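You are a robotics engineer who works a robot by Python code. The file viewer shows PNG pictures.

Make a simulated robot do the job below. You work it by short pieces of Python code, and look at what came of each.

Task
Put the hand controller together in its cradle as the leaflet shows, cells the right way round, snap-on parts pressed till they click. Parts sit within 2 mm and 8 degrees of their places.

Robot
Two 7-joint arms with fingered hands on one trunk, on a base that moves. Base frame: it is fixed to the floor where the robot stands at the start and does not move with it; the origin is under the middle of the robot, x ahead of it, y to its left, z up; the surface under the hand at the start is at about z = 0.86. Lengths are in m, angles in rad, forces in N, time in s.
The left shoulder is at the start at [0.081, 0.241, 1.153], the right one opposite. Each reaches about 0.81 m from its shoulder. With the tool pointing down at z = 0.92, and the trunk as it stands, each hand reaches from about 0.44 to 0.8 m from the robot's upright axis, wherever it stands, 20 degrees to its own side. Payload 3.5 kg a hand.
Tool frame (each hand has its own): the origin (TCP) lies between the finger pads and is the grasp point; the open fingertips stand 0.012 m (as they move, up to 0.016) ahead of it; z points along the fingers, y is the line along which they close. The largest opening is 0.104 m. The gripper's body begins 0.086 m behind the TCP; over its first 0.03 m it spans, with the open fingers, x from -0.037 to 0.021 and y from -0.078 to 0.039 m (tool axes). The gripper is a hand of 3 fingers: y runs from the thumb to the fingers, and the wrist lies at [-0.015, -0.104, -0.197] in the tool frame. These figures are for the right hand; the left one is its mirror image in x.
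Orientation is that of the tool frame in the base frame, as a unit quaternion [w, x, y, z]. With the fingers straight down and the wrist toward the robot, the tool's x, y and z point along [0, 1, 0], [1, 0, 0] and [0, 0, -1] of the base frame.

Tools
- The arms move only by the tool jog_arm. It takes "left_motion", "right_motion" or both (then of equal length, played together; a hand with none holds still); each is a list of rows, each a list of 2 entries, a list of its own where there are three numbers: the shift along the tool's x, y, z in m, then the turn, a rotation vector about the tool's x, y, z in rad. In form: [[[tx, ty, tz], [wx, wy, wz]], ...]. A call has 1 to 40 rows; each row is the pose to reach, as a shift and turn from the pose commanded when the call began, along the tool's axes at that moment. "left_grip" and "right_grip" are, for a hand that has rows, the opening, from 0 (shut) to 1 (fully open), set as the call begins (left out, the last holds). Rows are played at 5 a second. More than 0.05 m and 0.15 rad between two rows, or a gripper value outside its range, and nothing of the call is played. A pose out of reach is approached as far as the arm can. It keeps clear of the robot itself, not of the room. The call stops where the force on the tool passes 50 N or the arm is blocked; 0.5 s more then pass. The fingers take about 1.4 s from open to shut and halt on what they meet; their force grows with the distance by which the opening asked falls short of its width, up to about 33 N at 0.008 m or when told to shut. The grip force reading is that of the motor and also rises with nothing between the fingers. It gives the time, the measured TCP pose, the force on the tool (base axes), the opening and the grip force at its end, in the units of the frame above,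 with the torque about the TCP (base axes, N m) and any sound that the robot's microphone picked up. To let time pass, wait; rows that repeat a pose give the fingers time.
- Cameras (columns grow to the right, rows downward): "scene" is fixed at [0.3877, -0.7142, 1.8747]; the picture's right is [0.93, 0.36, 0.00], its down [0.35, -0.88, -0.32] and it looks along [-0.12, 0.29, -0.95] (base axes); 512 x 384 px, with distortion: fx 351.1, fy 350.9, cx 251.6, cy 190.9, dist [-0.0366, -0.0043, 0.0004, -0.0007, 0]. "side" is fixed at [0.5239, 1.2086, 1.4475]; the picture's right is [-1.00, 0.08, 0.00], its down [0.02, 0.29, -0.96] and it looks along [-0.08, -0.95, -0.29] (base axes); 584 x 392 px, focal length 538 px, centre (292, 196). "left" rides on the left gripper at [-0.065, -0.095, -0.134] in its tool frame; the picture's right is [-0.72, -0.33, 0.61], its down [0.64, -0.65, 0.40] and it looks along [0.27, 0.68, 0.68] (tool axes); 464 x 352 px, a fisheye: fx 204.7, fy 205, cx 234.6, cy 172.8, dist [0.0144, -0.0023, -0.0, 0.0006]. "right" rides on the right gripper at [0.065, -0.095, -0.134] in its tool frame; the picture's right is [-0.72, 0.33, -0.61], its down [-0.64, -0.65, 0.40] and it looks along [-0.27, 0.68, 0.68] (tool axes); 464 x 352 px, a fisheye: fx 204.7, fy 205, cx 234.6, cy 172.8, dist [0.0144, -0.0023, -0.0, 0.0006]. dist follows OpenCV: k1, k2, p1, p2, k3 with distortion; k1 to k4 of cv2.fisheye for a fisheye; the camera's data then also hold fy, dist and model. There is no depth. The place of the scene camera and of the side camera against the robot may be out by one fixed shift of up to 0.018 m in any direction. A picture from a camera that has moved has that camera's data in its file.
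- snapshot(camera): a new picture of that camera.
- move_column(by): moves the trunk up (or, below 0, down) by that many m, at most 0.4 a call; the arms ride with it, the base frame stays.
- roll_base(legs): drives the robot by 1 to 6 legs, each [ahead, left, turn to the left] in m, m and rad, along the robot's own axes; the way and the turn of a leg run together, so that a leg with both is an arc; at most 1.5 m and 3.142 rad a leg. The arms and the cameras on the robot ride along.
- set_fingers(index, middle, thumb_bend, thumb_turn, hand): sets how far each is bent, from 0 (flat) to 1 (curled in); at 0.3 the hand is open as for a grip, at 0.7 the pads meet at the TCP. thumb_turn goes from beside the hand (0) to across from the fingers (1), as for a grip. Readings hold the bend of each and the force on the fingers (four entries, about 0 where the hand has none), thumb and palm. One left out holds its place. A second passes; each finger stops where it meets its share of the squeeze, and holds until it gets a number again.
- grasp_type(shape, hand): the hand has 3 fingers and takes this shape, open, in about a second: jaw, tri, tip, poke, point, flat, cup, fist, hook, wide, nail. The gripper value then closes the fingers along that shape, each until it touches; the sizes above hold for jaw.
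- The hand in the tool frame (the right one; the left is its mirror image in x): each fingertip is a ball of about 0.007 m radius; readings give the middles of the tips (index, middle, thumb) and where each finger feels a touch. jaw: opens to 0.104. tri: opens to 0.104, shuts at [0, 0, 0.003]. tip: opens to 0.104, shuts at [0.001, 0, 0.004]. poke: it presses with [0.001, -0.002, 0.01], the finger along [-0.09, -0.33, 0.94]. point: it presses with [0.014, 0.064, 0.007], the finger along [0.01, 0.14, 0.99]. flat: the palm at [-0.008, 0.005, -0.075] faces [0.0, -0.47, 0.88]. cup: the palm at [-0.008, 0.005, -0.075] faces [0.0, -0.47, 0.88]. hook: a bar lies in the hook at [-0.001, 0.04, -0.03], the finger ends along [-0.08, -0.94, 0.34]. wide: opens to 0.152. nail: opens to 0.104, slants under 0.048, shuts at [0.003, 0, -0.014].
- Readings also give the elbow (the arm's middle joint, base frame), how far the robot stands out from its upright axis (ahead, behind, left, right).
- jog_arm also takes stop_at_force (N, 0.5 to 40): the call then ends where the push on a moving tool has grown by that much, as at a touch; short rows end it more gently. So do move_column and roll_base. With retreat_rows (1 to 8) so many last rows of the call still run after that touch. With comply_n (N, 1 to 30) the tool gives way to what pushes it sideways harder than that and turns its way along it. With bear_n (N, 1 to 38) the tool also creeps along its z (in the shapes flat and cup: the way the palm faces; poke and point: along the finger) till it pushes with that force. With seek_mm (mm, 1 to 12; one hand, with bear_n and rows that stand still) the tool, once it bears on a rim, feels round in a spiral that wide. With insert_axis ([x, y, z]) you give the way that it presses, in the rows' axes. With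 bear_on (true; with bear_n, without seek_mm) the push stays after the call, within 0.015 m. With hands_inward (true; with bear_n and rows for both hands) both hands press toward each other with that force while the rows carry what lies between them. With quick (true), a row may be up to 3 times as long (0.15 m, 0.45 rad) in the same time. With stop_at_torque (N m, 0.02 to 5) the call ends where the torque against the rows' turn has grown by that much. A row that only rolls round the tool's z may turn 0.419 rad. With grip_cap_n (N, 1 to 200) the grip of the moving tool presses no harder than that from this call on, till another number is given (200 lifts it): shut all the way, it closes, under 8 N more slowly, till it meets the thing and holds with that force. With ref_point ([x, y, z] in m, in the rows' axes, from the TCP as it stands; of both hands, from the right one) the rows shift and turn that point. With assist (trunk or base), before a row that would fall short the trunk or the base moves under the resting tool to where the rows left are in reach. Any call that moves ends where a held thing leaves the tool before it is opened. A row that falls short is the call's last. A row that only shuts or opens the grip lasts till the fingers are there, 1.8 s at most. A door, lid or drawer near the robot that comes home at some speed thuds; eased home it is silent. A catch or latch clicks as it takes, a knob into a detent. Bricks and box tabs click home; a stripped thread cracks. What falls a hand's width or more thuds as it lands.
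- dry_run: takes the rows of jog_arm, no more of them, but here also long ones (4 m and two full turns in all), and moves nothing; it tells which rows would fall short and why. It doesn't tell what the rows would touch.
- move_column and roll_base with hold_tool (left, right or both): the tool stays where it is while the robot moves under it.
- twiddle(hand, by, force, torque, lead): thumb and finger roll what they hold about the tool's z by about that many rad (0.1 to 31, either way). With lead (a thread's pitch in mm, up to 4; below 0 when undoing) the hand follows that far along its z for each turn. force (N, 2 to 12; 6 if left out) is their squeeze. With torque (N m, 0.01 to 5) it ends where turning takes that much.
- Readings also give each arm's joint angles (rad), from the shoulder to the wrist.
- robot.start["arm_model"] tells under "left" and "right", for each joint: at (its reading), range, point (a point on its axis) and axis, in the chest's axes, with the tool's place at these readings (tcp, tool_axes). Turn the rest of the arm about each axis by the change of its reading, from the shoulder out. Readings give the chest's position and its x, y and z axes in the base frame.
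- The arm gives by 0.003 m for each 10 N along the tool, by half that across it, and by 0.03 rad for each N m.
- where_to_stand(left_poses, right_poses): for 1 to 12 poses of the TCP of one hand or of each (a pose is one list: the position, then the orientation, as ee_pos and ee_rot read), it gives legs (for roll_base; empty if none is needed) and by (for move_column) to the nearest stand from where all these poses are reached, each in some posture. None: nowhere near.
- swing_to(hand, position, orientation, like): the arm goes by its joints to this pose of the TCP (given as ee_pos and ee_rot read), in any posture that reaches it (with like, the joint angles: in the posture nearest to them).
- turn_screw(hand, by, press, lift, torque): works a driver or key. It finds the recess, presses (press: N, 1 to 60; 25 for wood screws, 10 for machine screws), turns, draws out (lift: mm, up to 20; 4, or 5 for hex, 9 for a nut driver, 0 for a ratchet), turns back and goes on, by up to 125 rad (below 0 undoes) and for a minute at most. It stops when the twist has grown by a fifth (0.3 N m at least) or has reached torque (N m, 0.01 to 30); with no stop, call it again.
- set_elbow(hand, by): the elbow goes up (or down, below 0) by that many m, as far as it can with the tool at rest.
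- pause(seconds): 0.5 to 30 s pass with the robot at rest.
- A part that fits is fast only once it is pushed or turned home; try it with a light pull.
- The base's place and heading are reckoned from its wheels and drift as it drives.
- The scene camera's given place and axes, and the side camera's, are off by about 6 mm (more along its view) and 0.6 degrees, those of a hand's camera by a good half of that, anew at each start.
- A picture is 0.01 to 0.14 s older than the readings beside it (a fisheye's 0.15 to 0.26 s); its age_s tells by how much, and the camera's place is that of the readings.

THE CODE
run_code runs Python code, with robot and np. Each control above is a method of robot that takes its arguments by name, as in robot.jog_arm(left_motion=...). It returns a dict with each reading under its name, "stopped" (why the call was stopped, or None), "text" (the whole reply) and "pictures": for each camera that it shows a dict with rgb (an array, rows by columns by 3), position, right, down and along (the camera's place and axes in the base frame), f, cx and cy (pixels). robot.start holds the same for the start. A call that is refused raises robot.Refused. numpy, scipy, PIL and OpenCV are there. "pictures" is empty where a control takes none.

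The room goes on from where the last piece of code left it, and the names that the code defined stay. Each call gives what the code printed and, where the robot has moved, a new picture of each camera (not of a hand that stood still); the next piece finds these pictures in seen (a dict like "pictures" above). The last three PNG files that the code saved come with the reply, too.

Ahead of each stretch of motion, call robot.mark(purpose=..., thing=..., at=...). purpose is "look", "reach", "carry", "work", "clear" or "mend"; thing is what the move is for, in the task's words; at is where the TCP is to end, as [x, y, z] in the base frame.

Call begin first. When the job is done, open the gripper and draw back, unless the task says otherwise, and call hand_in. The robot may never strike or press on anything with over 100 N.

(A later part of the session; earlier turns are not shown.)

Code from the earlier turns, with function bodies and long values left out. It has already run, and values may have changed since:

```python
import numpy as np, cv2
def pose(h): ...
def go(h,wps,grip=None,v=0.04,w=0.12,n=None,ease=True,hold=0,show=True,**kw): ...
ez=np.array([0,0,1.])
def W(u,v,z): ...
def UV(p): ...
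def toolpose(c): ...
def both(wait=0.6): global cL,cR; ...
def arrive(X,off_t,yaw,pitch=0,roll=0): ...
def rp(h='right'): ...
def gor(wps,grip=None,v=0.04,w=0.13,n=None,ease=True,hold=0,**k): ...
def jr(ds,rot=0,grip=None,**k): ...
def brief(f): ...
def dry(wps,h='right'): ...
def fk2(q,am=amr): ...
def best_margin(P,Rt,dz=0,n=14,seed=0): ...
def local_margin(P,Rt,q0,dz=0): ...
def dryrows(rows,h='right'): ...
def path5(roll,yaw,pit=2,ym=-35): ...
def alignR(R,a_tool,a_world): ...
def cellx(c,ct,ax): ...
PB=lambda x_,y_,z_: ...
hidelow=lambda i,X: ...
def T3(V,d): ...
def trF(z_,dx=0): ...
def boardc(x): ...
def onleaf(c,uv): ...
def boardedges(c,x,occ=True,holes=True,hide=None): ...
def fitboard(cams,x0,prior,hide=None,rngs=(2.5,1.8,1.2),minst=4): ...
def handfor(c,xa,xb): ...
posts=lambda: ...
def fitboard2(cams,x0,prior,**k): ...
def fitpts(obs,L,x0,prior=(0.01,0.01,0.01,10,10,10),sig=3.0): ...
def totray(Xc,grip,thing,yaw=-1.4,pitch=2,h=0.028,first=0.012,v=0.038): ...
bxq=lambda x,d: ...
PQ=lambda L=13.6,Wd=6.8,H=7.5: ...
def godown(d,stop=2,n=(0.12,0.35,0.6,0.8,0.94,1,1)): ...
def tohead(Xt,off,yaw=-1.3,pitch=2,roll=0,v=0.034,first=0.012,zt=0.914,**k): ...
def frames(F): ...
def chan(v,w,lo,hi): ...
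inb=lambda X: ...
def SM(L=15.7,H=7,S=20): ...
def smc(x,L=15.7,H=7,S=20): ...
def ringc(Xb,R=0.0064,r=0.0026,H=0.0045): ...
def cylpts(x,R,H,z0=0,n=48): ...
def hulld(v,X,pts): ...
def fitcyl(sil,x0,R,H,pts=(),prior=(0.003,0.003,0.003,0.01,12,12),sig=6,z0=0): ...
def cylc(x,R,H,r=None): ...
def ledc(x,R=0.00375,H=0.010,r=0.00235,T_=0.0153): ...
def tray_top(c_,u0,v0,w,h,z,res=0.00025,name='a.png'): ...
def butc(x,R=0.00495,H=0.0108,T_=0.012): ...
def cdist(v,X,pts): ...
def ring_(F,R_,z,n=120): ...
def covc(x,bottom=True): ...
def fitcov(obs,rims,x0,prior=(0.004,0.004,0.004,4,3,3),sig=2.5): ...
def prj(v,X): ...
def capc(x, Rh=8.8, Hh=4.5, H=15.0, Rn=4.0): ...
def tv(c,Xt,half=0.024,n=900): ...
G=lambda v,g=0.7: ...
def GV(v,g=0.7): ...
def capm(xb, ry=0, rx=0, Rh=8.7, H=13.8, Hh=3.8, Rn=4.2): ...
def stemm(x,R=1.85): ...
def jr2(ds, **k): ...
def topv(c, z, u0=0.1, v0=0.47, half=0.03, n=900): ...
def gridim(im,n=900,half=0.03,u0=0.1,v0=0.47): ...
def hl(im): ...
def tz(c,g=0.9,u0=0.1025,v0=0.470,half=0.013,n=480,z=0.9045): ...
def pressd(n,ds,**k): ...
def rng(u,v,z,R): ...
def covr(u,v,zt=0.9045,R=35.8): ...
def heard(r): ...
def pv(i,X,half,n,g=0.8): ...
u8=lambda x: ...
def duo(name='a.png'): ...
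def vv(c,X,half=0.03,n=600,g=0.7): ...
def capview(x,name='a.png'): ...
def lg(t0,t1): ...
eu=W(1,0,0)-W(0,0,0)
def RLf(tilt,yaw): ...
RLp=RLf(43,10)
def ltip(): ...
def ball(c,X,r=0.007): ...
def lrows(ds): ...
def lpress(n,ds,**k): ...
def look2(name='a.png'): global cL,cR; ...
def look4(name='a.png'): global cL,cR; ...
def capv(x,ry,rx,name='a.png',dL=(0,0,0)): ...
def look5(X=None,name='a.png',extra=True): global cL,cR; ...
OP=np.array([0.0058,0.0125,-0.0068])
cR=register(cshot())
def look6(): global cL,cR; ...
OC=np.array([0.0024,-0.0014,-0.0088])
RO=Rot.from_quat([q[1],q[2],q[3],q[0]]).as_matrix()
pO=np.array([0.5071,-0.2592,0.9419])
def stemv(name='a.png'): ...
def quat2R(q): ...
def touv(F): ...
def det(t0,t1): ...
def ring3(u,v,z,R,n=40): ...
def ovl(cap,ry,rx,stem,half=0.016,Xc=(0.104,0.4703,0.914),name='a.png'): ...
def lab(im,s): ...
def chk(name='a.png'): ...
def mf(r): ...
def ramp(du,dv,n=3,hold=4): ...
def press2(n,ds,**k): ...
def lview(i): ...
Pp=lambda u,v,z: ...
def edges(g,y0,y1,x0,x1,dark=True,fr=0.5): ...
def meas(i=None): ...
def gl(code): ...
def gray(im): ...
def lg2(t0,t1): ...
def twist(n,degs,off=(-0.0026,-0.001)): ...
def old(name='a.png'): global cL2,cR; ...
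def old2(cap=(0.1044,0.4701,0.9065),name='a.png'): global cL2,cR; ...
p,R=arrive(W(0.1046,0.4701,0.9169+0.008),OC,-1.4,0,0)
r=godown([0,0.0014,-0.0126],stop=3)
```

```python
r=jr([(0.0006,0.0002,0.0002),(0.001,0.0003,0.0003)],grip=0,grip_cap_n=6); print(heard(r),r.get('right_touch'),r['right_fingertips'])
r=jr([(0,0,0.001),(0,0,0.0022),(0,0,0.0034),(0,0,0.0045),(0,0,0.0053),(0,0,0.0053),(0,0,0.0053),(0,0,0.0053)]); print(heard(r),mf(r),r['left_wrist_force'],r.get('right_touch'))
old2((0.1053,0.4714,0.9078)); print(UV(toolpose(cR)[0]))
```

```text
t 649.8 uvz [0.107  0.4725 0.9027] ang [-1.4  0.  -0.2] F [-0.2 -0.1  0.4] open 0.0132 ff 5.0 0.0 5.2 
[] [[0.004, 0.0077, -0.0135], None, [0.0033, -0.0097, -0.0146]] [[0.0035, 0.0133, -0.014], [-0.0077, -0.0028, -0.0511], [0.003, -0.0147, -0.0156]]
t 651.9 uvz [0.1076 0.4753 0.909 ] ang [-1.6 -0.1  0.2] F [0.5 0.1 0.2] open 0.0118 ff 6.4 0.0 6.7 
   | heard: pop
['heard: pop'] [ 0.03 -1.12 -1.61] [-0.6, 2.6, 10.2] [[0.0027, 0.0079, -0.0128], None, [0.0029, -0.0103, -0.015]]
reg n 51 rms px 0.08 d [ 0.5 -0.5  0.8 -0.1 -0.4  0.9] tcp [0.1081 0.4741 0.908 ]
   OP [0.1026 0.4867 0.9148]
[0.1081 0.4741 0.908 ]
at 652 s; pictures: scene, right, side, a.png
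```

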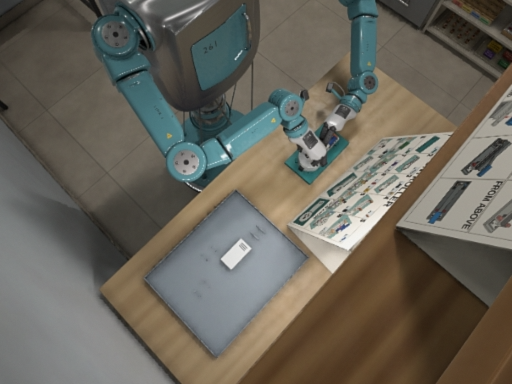

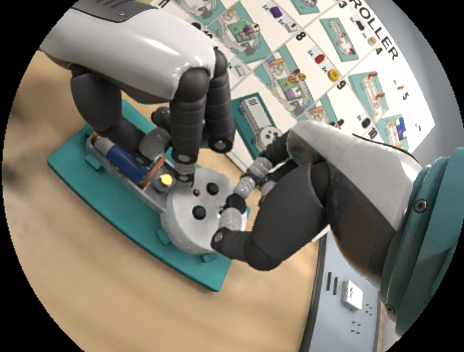

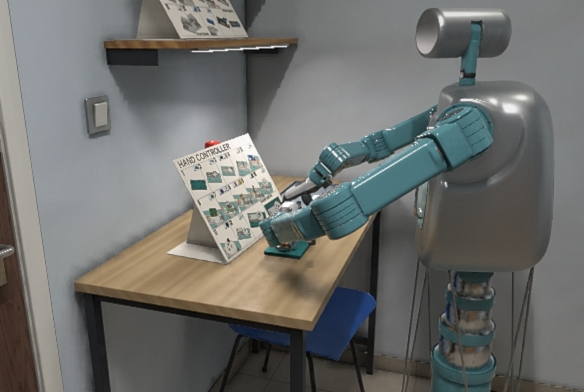

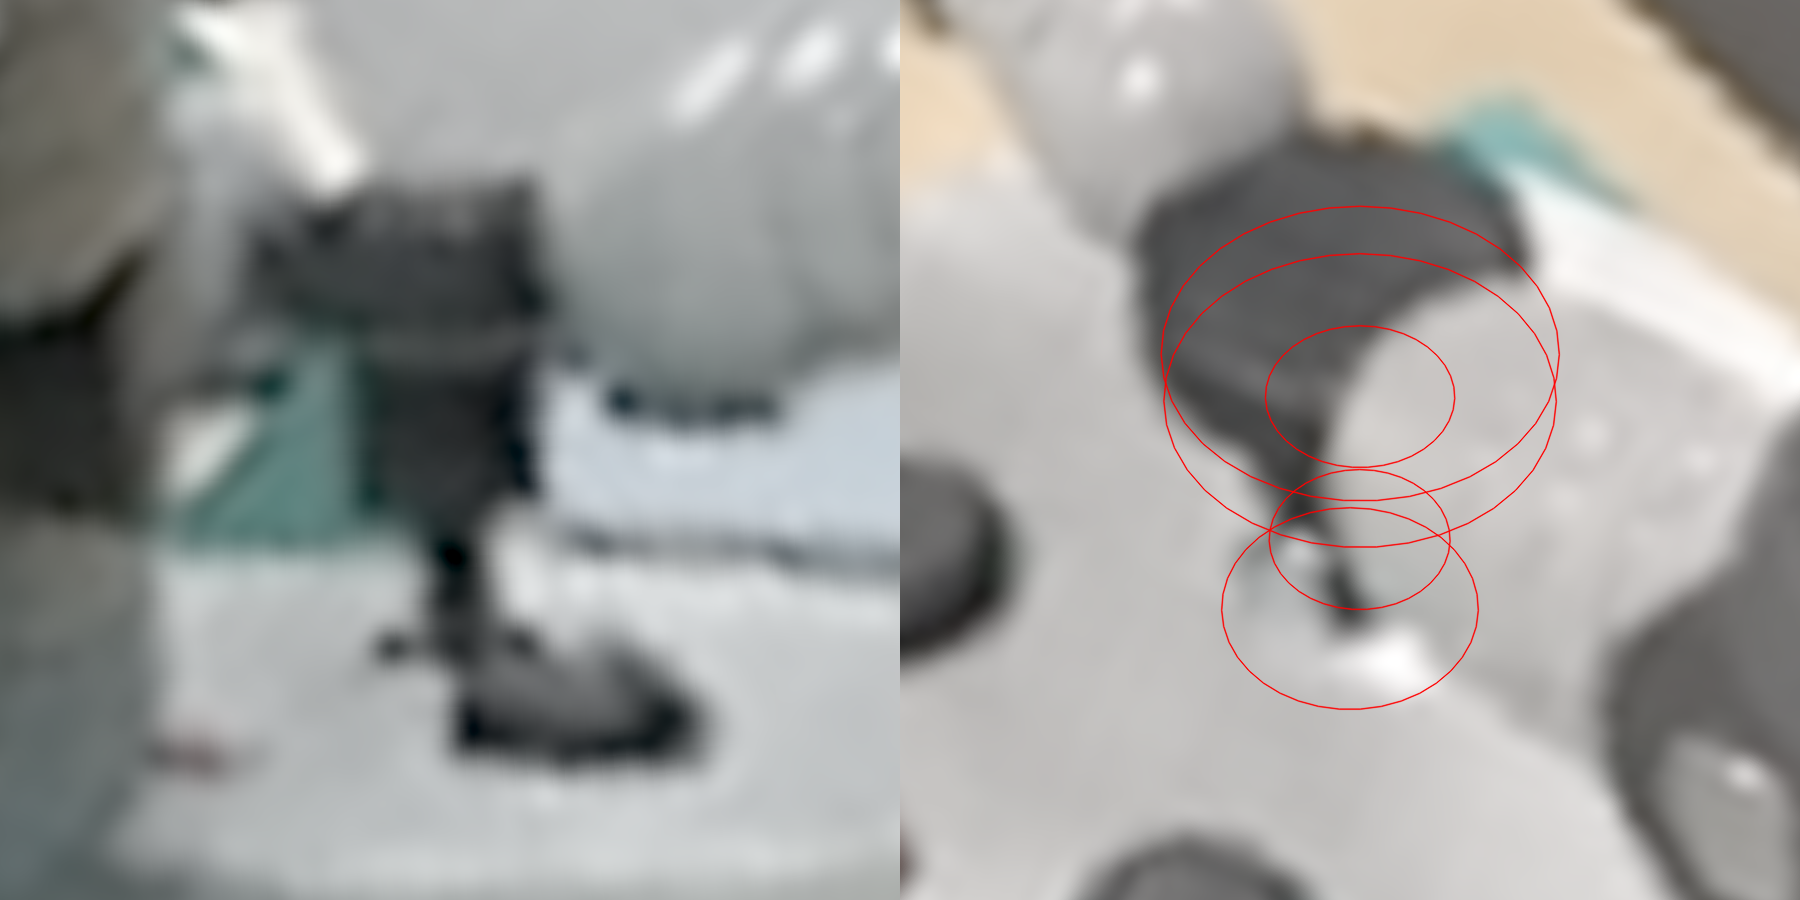

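```python
robot.mark(purpose='mend',thing='stick cap',at=[float(a) for a in W(0.1076,0.4712,0.9065)])
r=jr([(-0.0002,-0.001,-0.0003),(-0.0004,-0.0022,-0.0009),(-0.0005,-0.003,-0.0015),(-0.0005,-0.003,-0.0015)]); print(heard(r))
robot.mark(purpose='clear',thing='round cover',at=[float(a) for a in pO])
pl,Rl=pose('left')
r=go('left',[(pl+ez*0.016-eu*0.005,RLp),(W(0.040,0.480,0.936),RLp),(W(0.036,0.525,0.943),RLf(50,11)),(pO,RO)],v=0.025,hold=2,show=False); rp('left'); rp(); print(heard(r))
both(0.5); ovl([0.1046,0.4703,0.9095],0,0,(0.1046,0.4703),half=0.02,Xc=(0.104,0.4703,0.916)); meas()
```

```text
t 653.2 uvz [0.106  0.4711 0.9071] ang [-1.6 -0.1  0.2] F [-0.3  1.3 -0.6] open 0.0118 ff 6.5 0.0 6.5 
[]
t 655.3 uvz [0.0493 0.5659 0.9338] ang [-55.1  44.6   8.2] F [-0.   0.1  0.1] open 0.0 ff 0.0 0.0 0.1 
t 655.3 uvz [0.1073 0.4718 0.9063] ang [-1.6 -0.1  0.1] F [0.3 0.1 0.8] open 0.0118 ff 6.3 0.1 6.5 
[]
reg n 46 rms px 0.12 d [-0.8 -0.3  0.8 -1.7 -0.3  0.1] tcp [0.1077 0.4716 0.906 ]
   reg ang [-1.43 -0.05  0.11] cam [0.1081 0.4714 0.907 ]
   v: board 0.51  neck-board -0.19  head-board -0.45 (w 8.6)
at 655 s; pictures: scene, left, side, a.png
```

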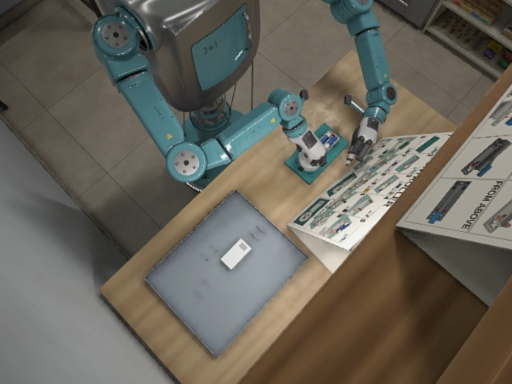

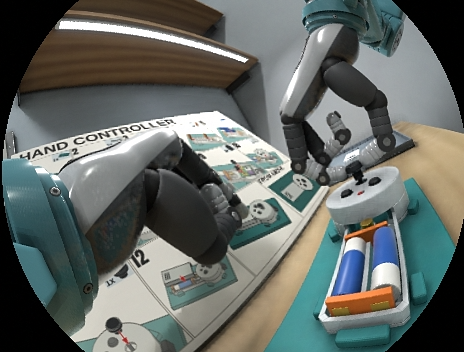

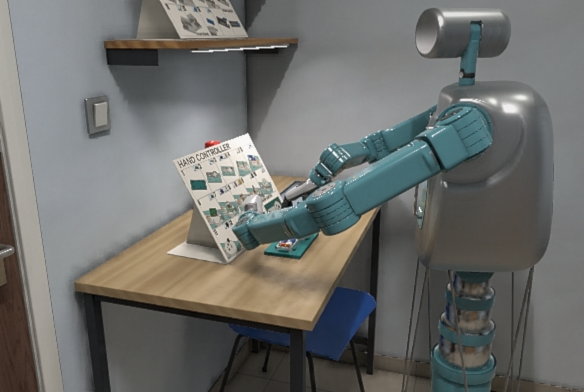

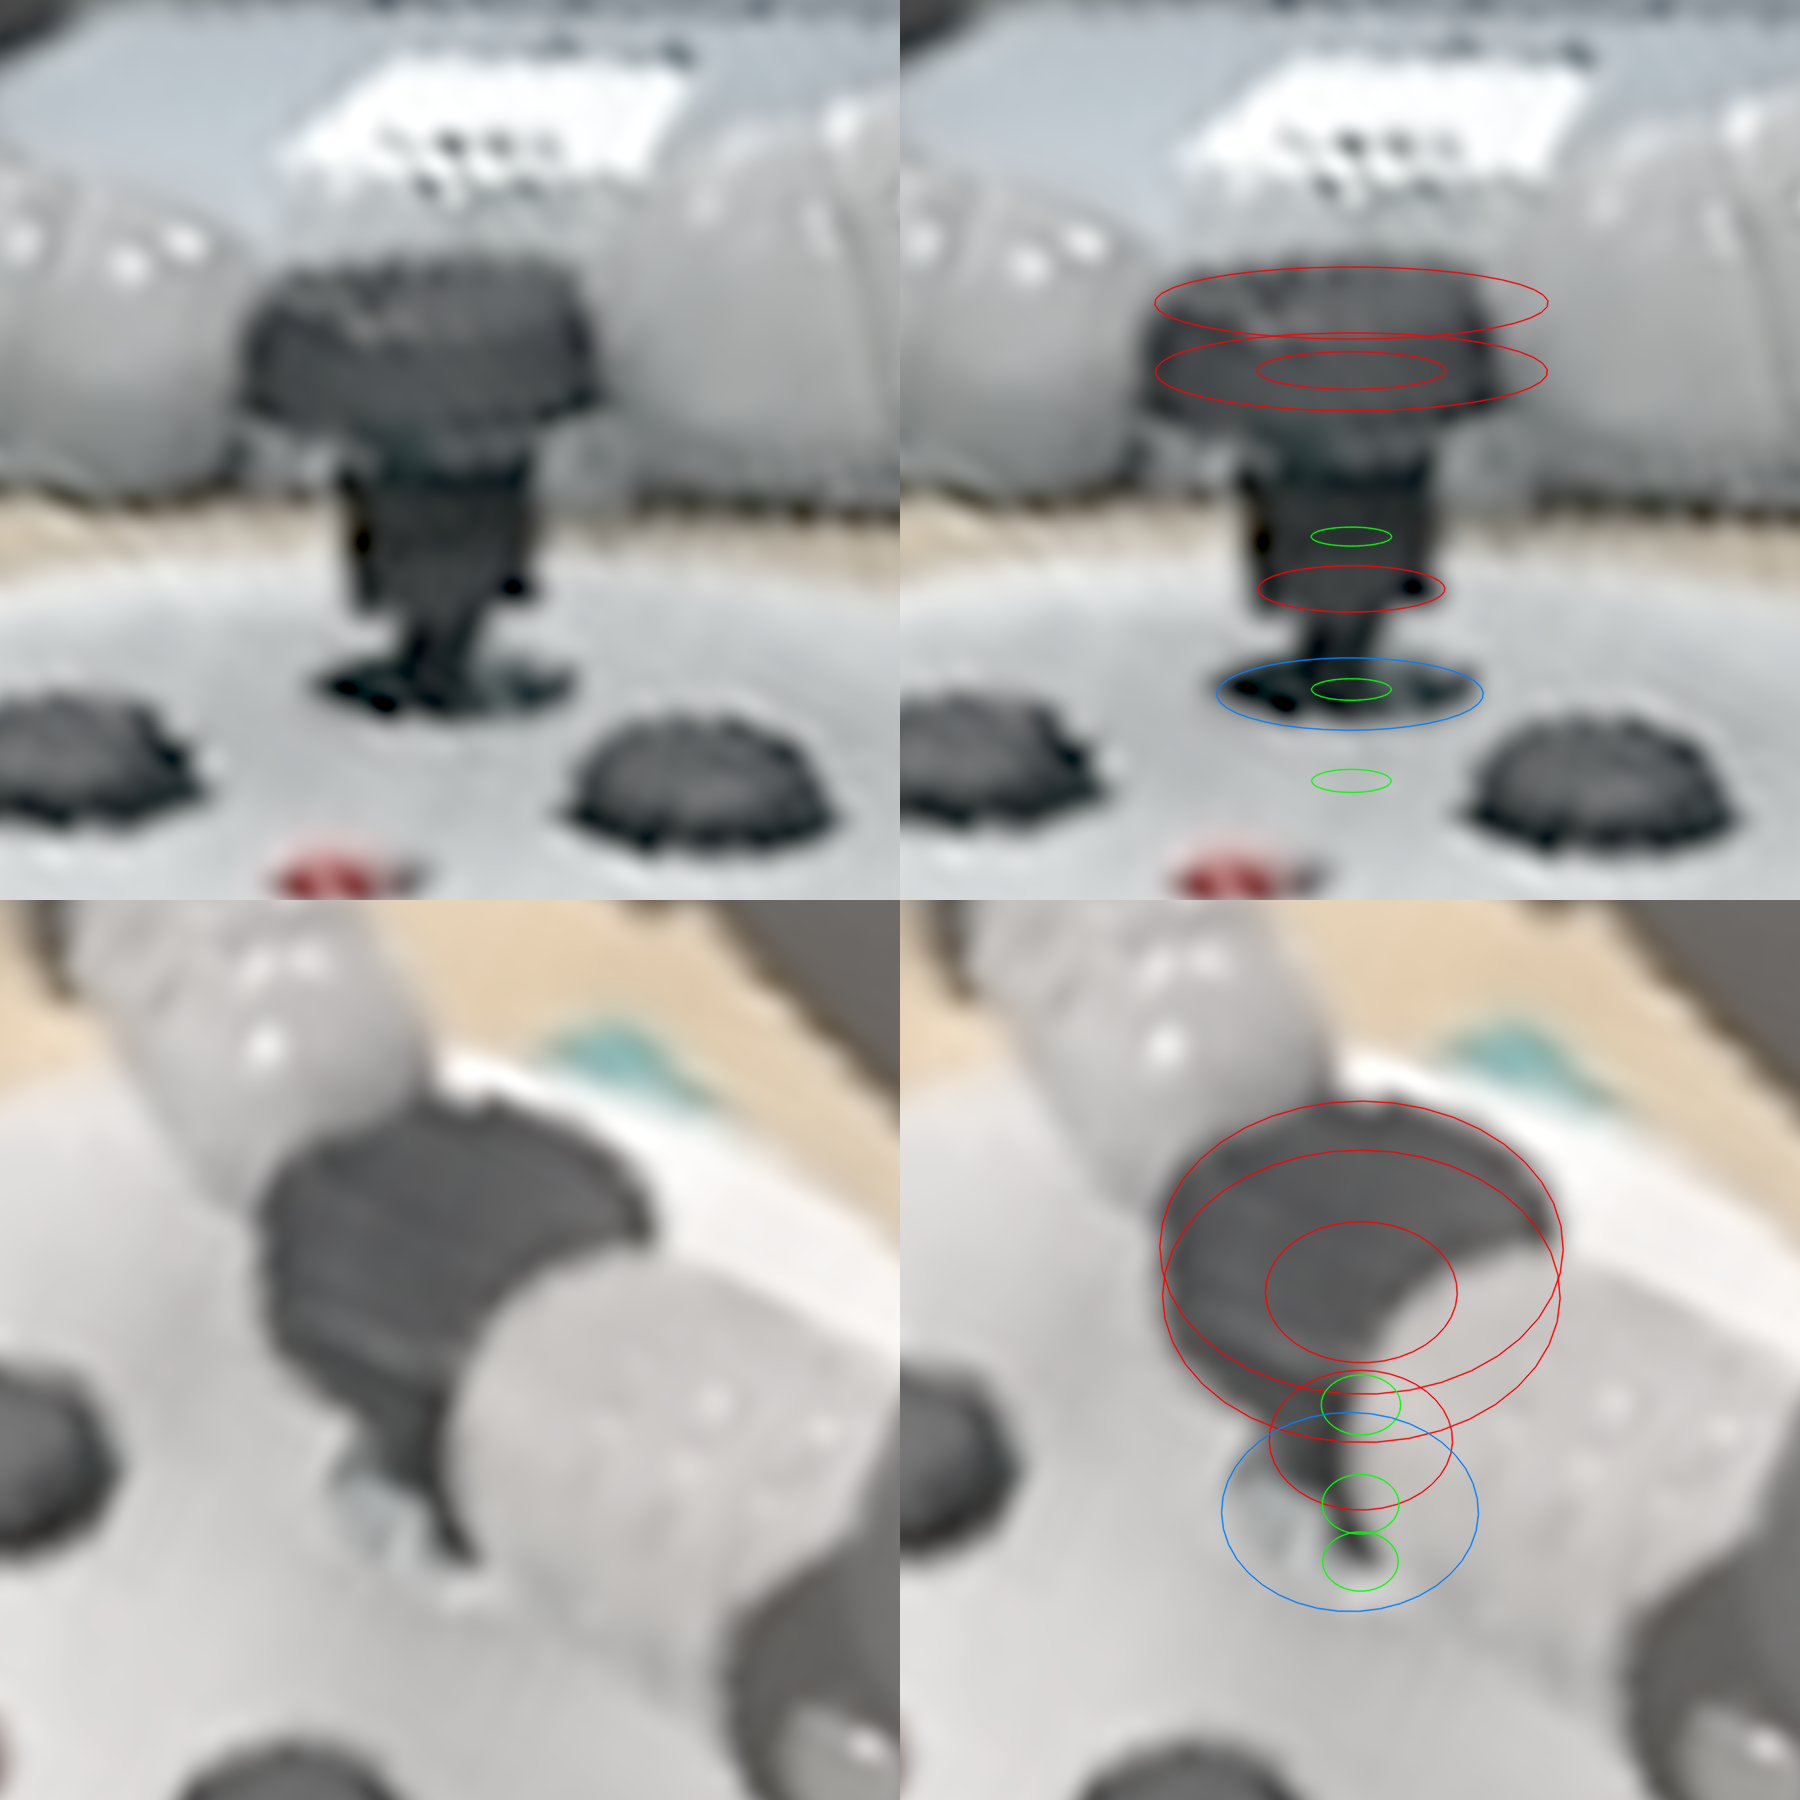

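```python
robot.mark(purpose='work',thing='stick module',at=[float(a) for a in W(0.1076,0.4714,0.903)])
r=jr([(0,-0.0001,-0.0006),(0,-0.0002,-0.0013),(0,-0.0002,-0.0018),(0,-0.0002,-0.002)]); print(heard(r))
r=pressd(4.5,ramp(0,0,2,5)); print(heard(r), mf(r))
both(0.5); ovl([0.1046,0.4707,0.9065],0,0,None,half=0.02,Xc=(0.104,0.4703,0.916)); meas()
```

```text
t 656.6 uvz [0.1059 0.4713 0.9041] ang [-1.6 -0.1  0.1] F [-0.8 -0.1  1.5] open 0.0119 ff 7.1 0.0 6.7 
[]
t 658.1 uvz [0.1074 0.4706 0.9018] ang [-1.6 -0.2  0.3] F [-0.6 -0.4  4.4] open 0.012 ff 7.5 0.0 7.8 
   | heard: snap
['heard: snap'] [0.43 0.11 2.95]
reg n 46 rms px 0.12 d [-0.1  0.6 -0.3 -1.  -0.3  0. ] tcp [0.107  0.4713 0.9019]
   reg ang [-1.49 -0.1   0.2 ] cam [0.1067 0.4721 0.9021]
   v: board 0.17  neck-board -0.37  head-board -0.62 (w 14.1)
at 658 s; pictures: scene, right, side, a.png
```

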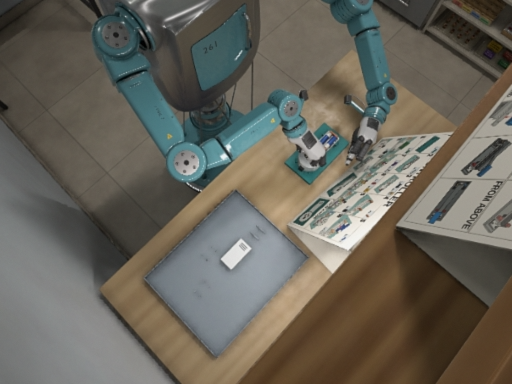

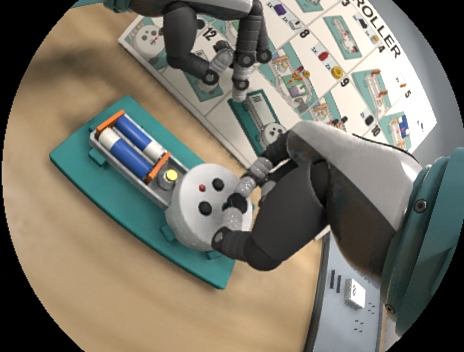

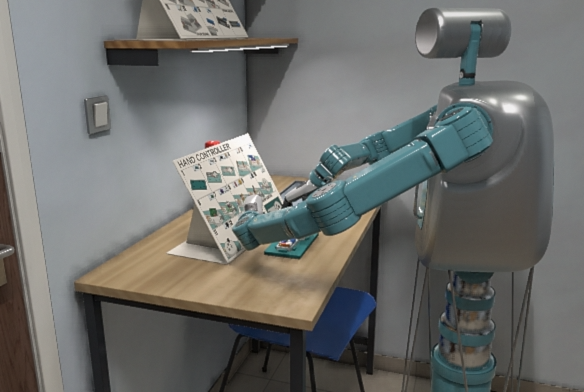

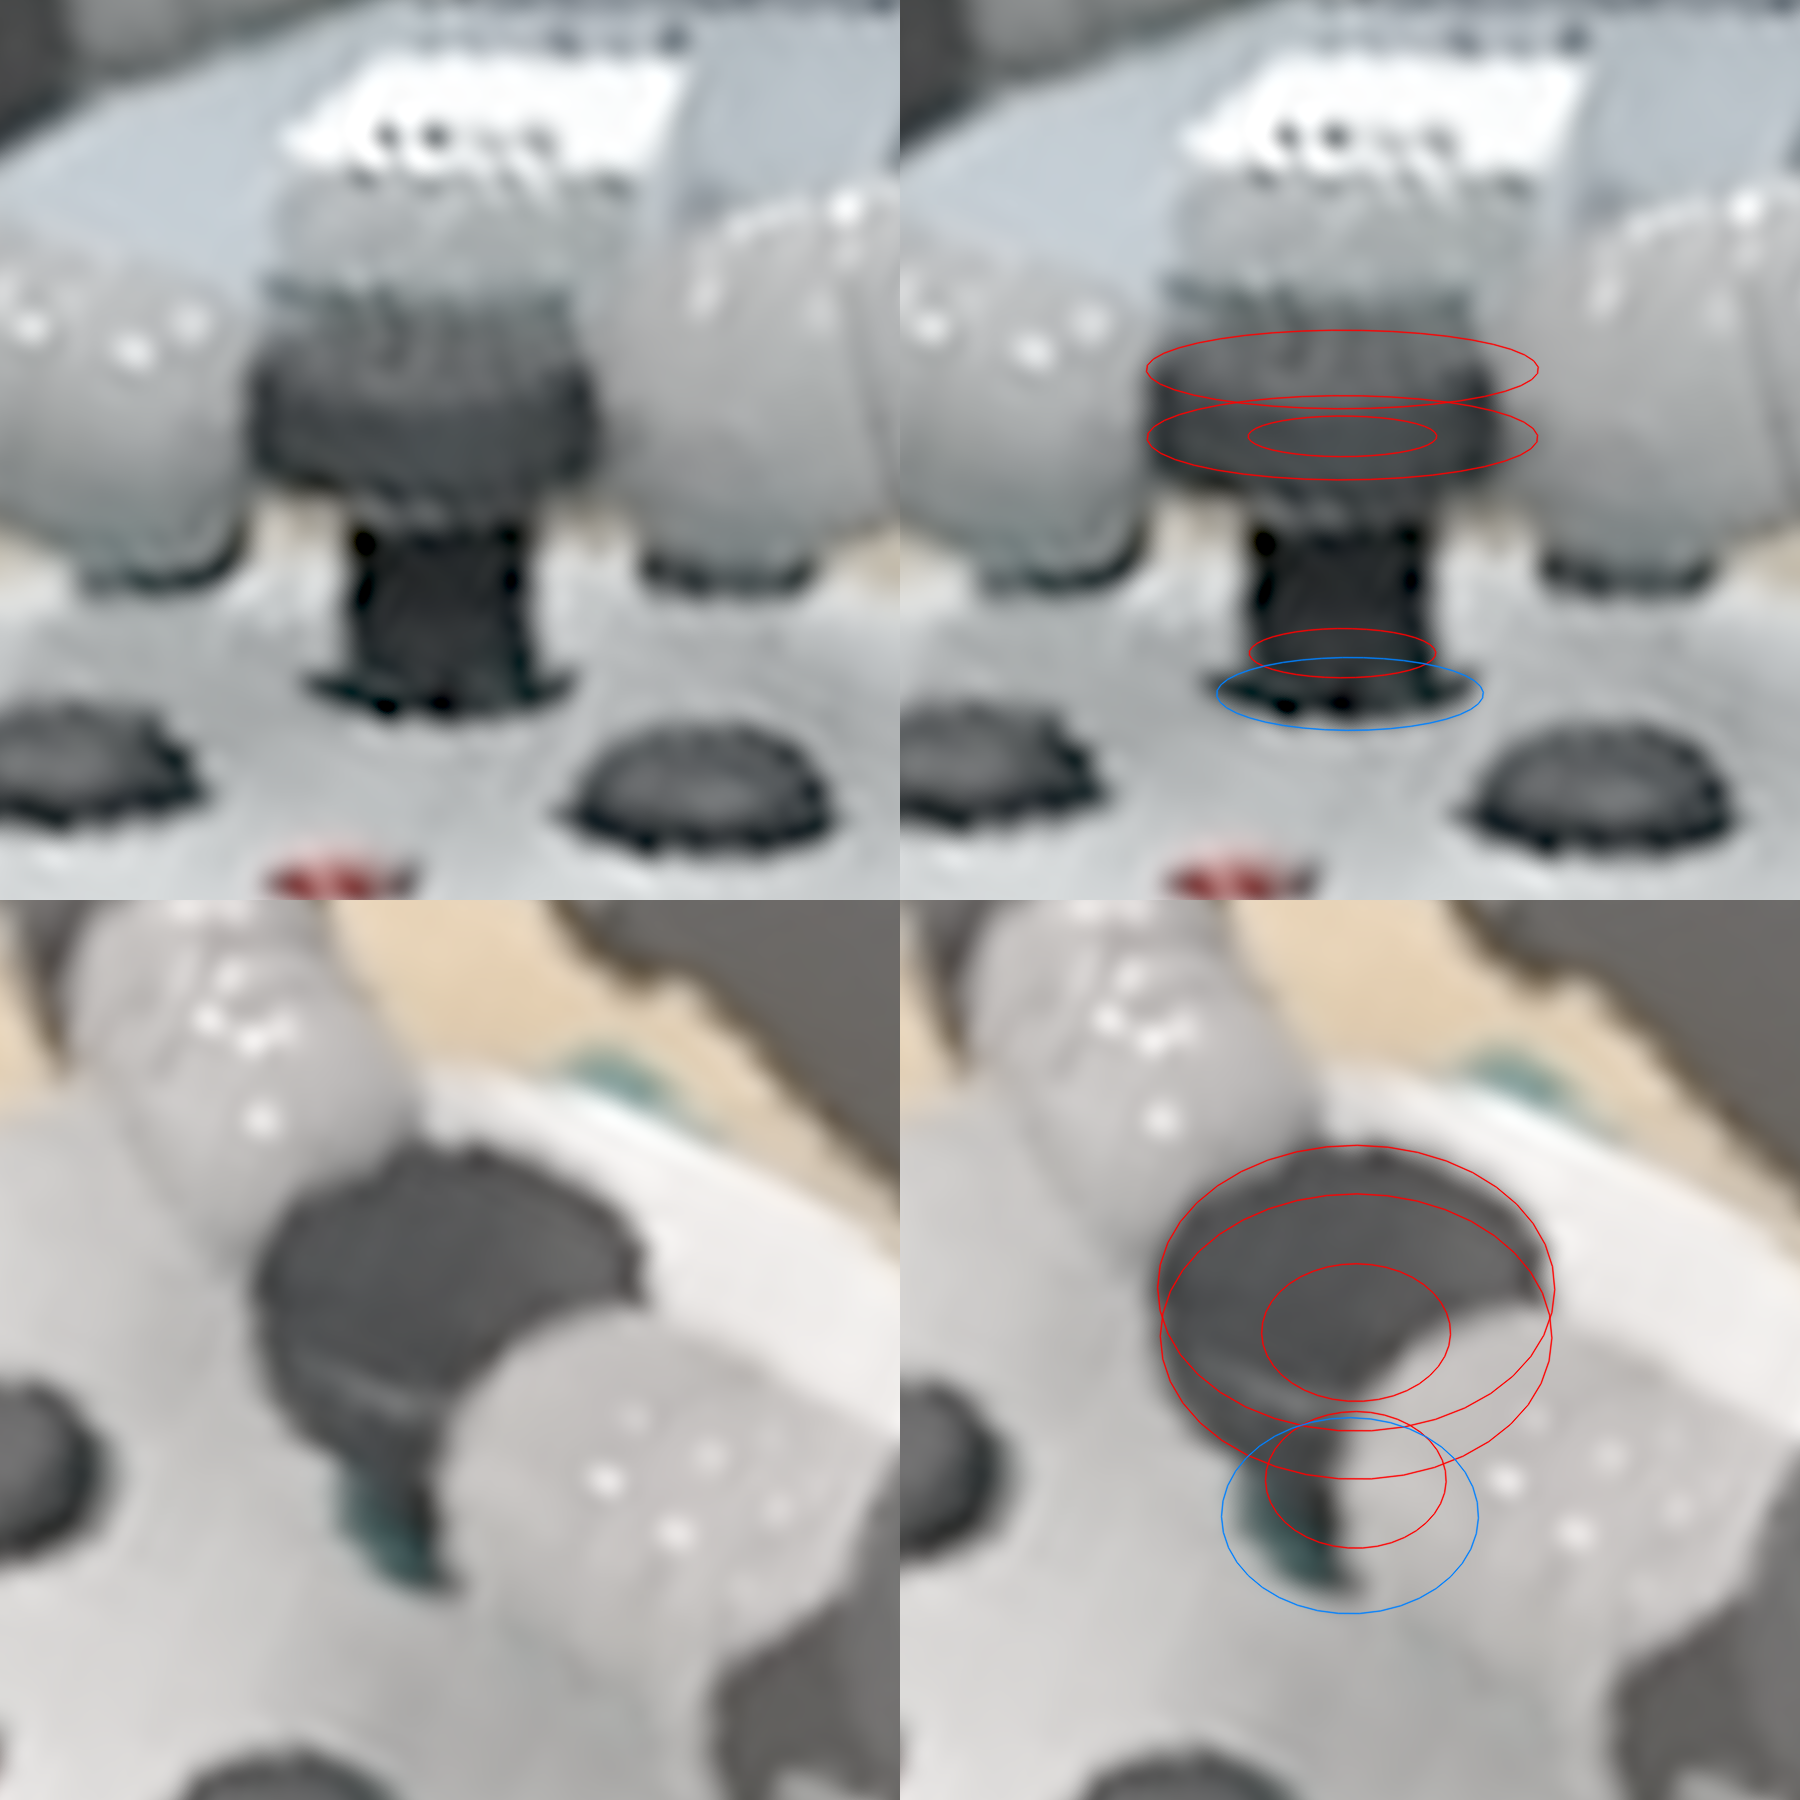

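```python
robot.mark(purpose='reach',thing='stick cap',at=[float(a) for a in W(0.110,0.4595,0.918)])
r=jr([(0,0.0001,0.0008),(0,0.0002,0.0018),(0,0.0002,0.0024)]); print(heard(r))
r=jr([(0,0,0),(0,0,0.0005),(0,0,0.004),(0,0,0.010),(0,-0.001,0.016),(0,-0.003,0.020)],grip=0.26); print(heard(r))
p,R=arrive(W(0.1046,0.4706+0.0028,0.9203+0.003),OP,-1.5,-6,0)
r=gor([(p,R)],grip=0.05,v=0.012,hold=2); print(heard(r))
def chk2(cap=(0.1046,0.4706,0.9065),ry=0,rx=0):
    both(0.5); p_,R_=toolpose(cR); print('   OP',np.round(UV(p_+R_@OP),4))
    ovl(list(cap),ry,rx,None,half=0.02,Xc=(0.104,0.4703,0.916)); meas()
chk2()
```

```text
t 658.8 uvz [0.1068 0.4705 0.904 ] ang [-1.4  0.   0. ] F [-0.3 -0.9  2.2] open 0.0118 ff 6.8 0.0 7.4 
[]
t 661.2 uvz [0.107  0.4676 0.9233] ang [-1.5 -0.   0.2] F [-0.3 -0.7  0.9] open 0.0273 ff 0.0 0.0 0.1 
[]
t 662.3 uvz [0.111  0.4596 0.9167] ang [-1.3 -0.2 -5.7] F [ 0.4  0.9 -0.5] open 0.0099 ff 0.0 0.1 0.0 
[]
reg n 48 rms px 0.10 d [-0.5 -0.9 -0.5  0.2 -0.5 -0.7] tcp [0.1108 0.4606 0.9159]
   reg ang [-1.51 -0.29 -5.76] cam [0.1119 0.4605 0.9155]
   OP [0.1054 0.4739 0.9214]
   v: board 0.40  neck-board 0.03  head-board -0.02 (w 12.8)
at 662 s; pictures: scene, right, side, a.png
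```

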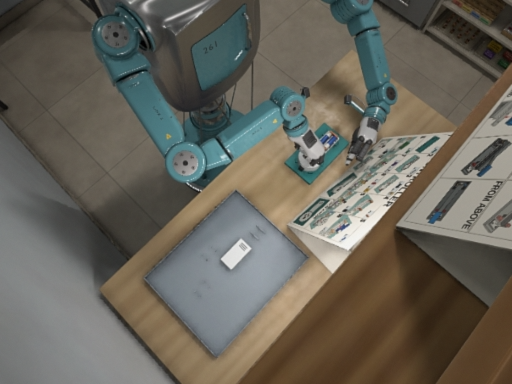

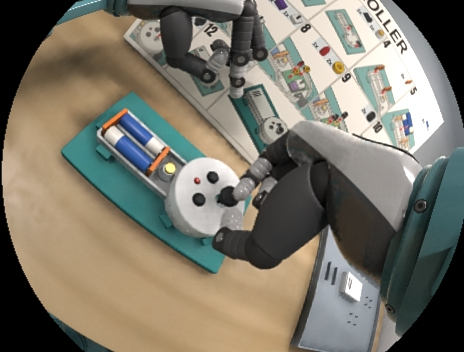

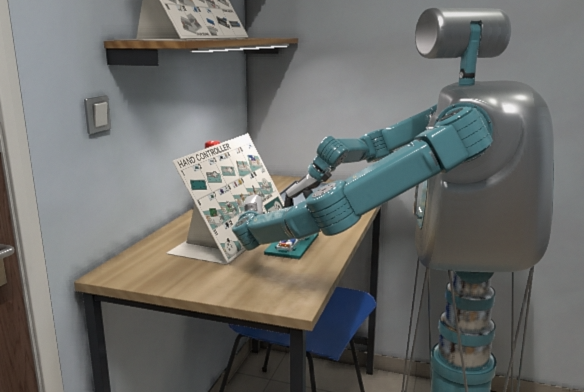

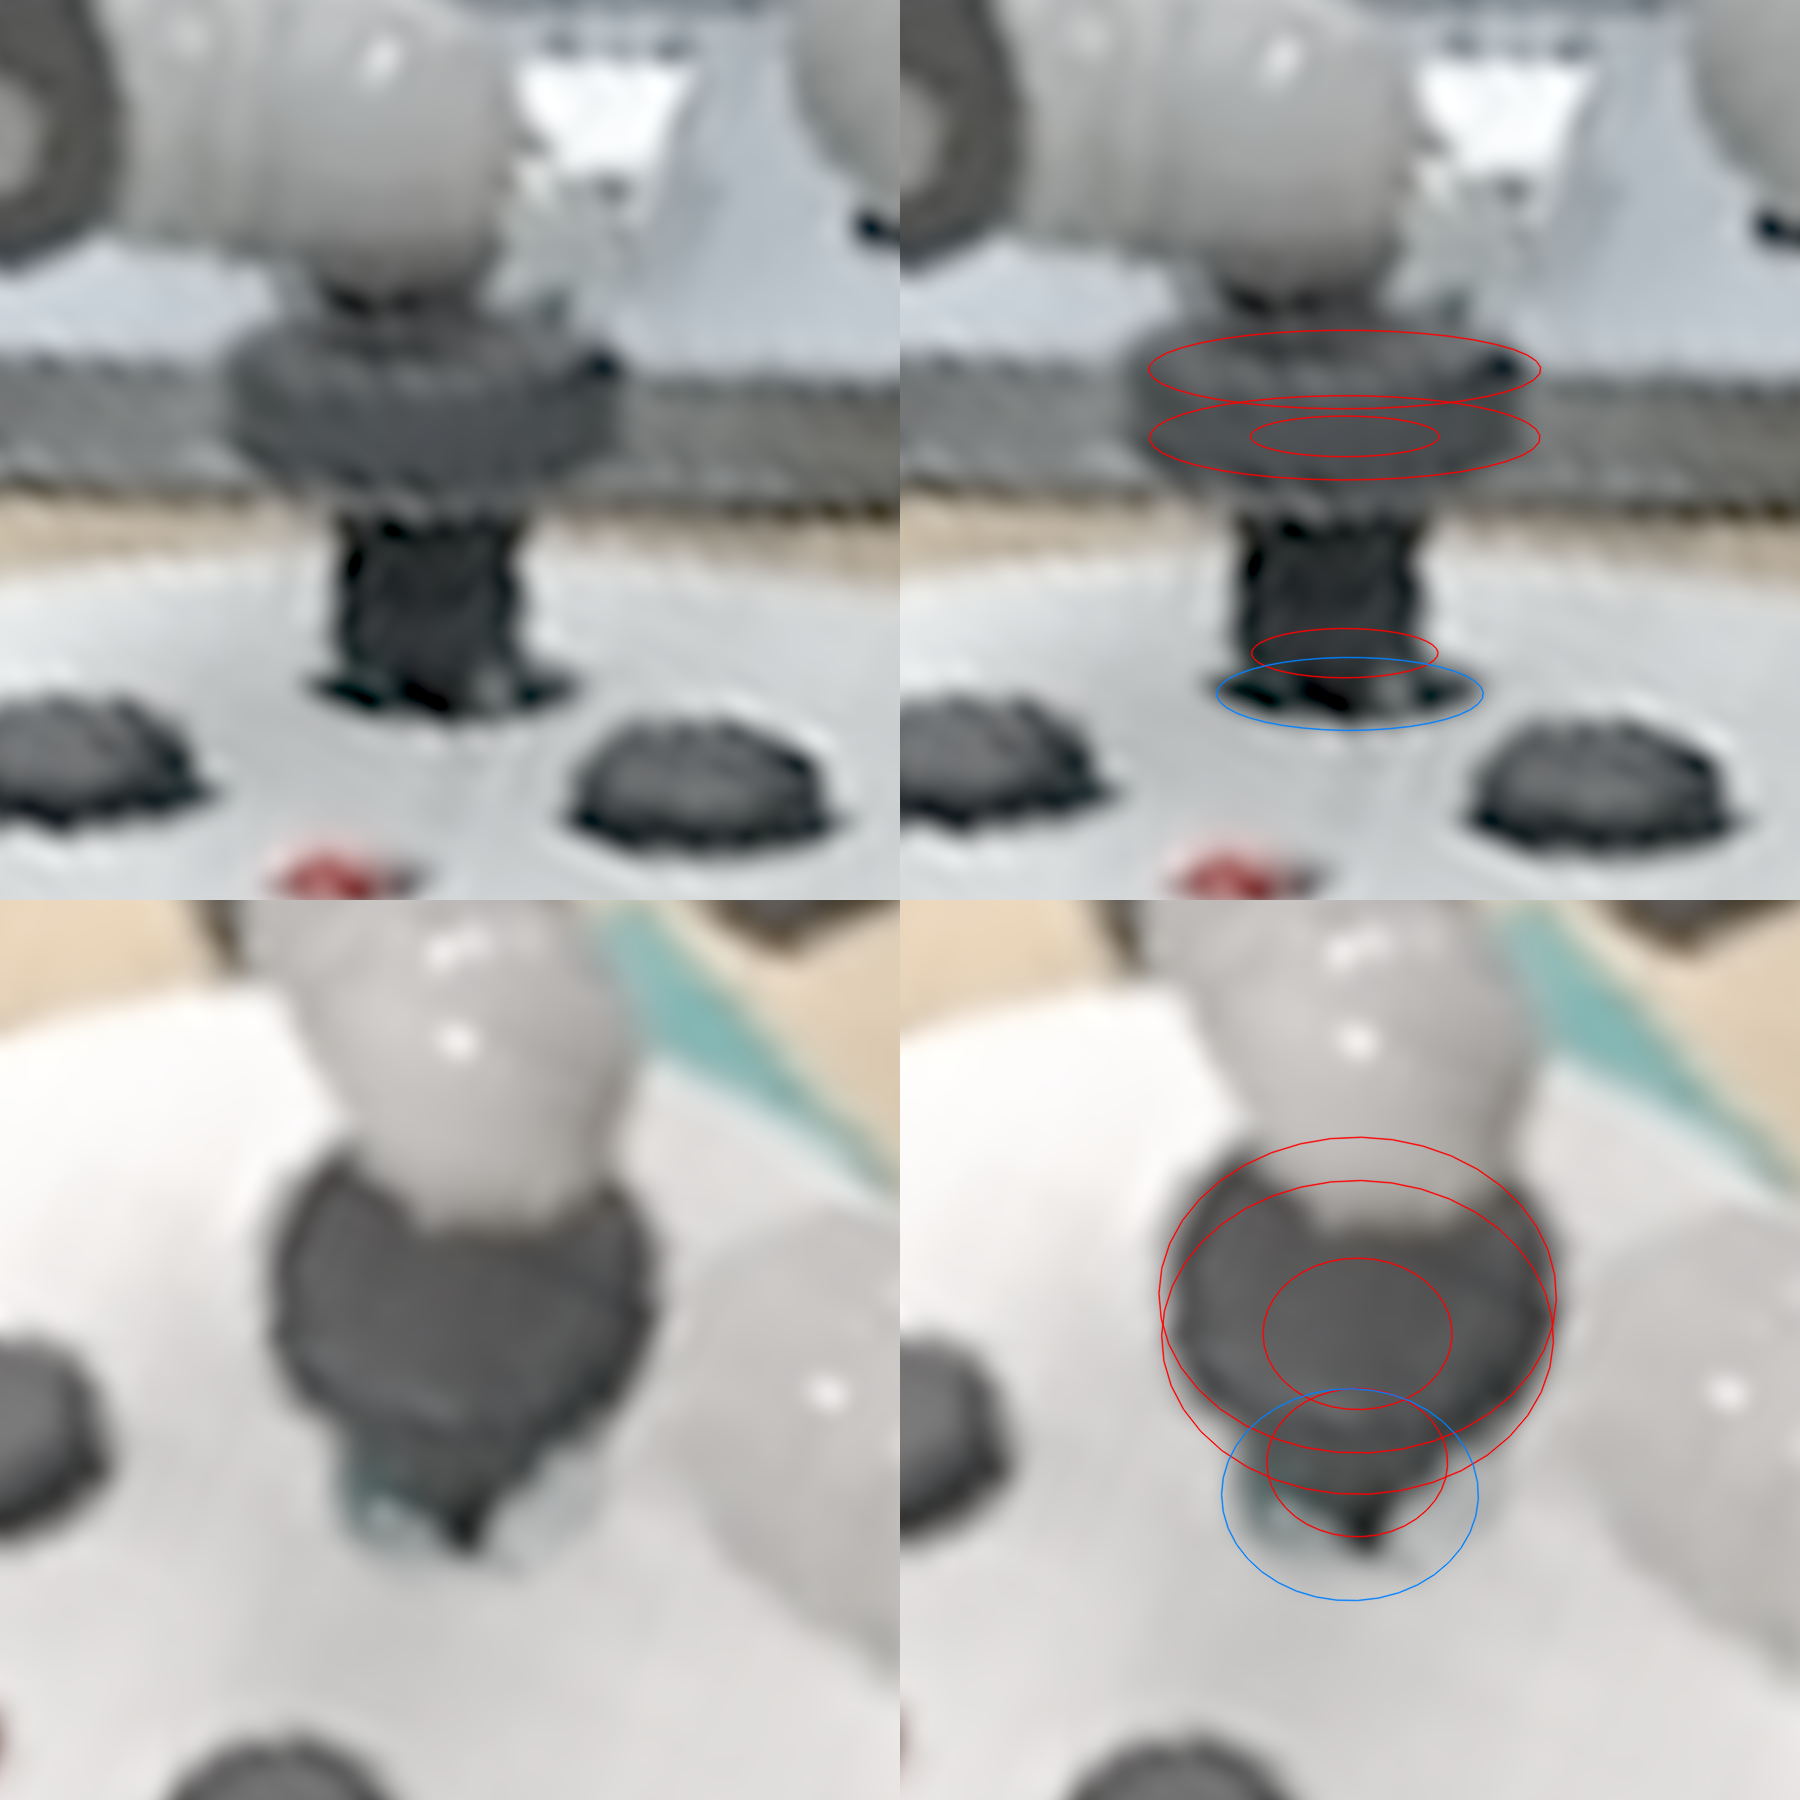

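```python
import time
print(pose('right'))
print(pose('left'))
try:
    print(brief(pressd))
except Exception as e: print(e)
try:
    print(brief(ramp))
except Exception as e: print(e)
try:
    print(brief(mf))
except Exception as e: print(e)
chk2(cap=(0.1052,0.4713,0.9065))
```

```text
(array([ 0.3841, -0.2758,  0.9167]), array([[ 0.3979,  0.9129, -0.0911],
       [ 0.9174, -0.3959,  0.0405],
       [ 0.0009, -0.0997, -0.995 ]]))
(array([ 0.5059, -0.2584,  0.9337]), array([[ 0.9774,  0.1413, -0.1573],
       [-0.0337, -0.6301, -0.7758],
       [-0.2087,  0.7635, -0.6111]]))
pose + NULL 'right' (1) unpack_sequence =p, R; jr + NULL ds <TUP1> n np array + NULL|self R (1) T ez unary_negative @ tolist + NULL|self (0) ('bear_n', 'insert_axis') <CON2> k dict_merge (1) RET;
range + NULL n, hold + (1) get_iter i swap <LIS0> swap get_iter for_iter:to L2 =i, du; min + NULL 1 i 1 + n / (2) * dv min + NULL 1 i 1 + n / (2) * 0 <TUP3> list_append jump_backward:to L1 end_for ; swap =i; RET; swap ; swap =i; reraise
r get + NULL|self 'right_mean force' (1) =m, m; pop_jump_if_not_none:to L1 None RET; np round + NULL|self touv + NULL m (1) 2 (2) RET;
reg n 48 rms px 0.10 d [-0.5 -0.9 -0.5  0.2 -0.5 -0.7] tcp [0.1108 0.4606 0.9159]
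   reg ang [-1.51 -0.29 -5.76] cam [0.1119 0.4605 0.9155]
   OP [0.1054 0.4739 0.9214]
   v: board 0.40  neck-board 0.03  head-board -0.02 (w 12.7)
at 662 s; pictures: a.png
```

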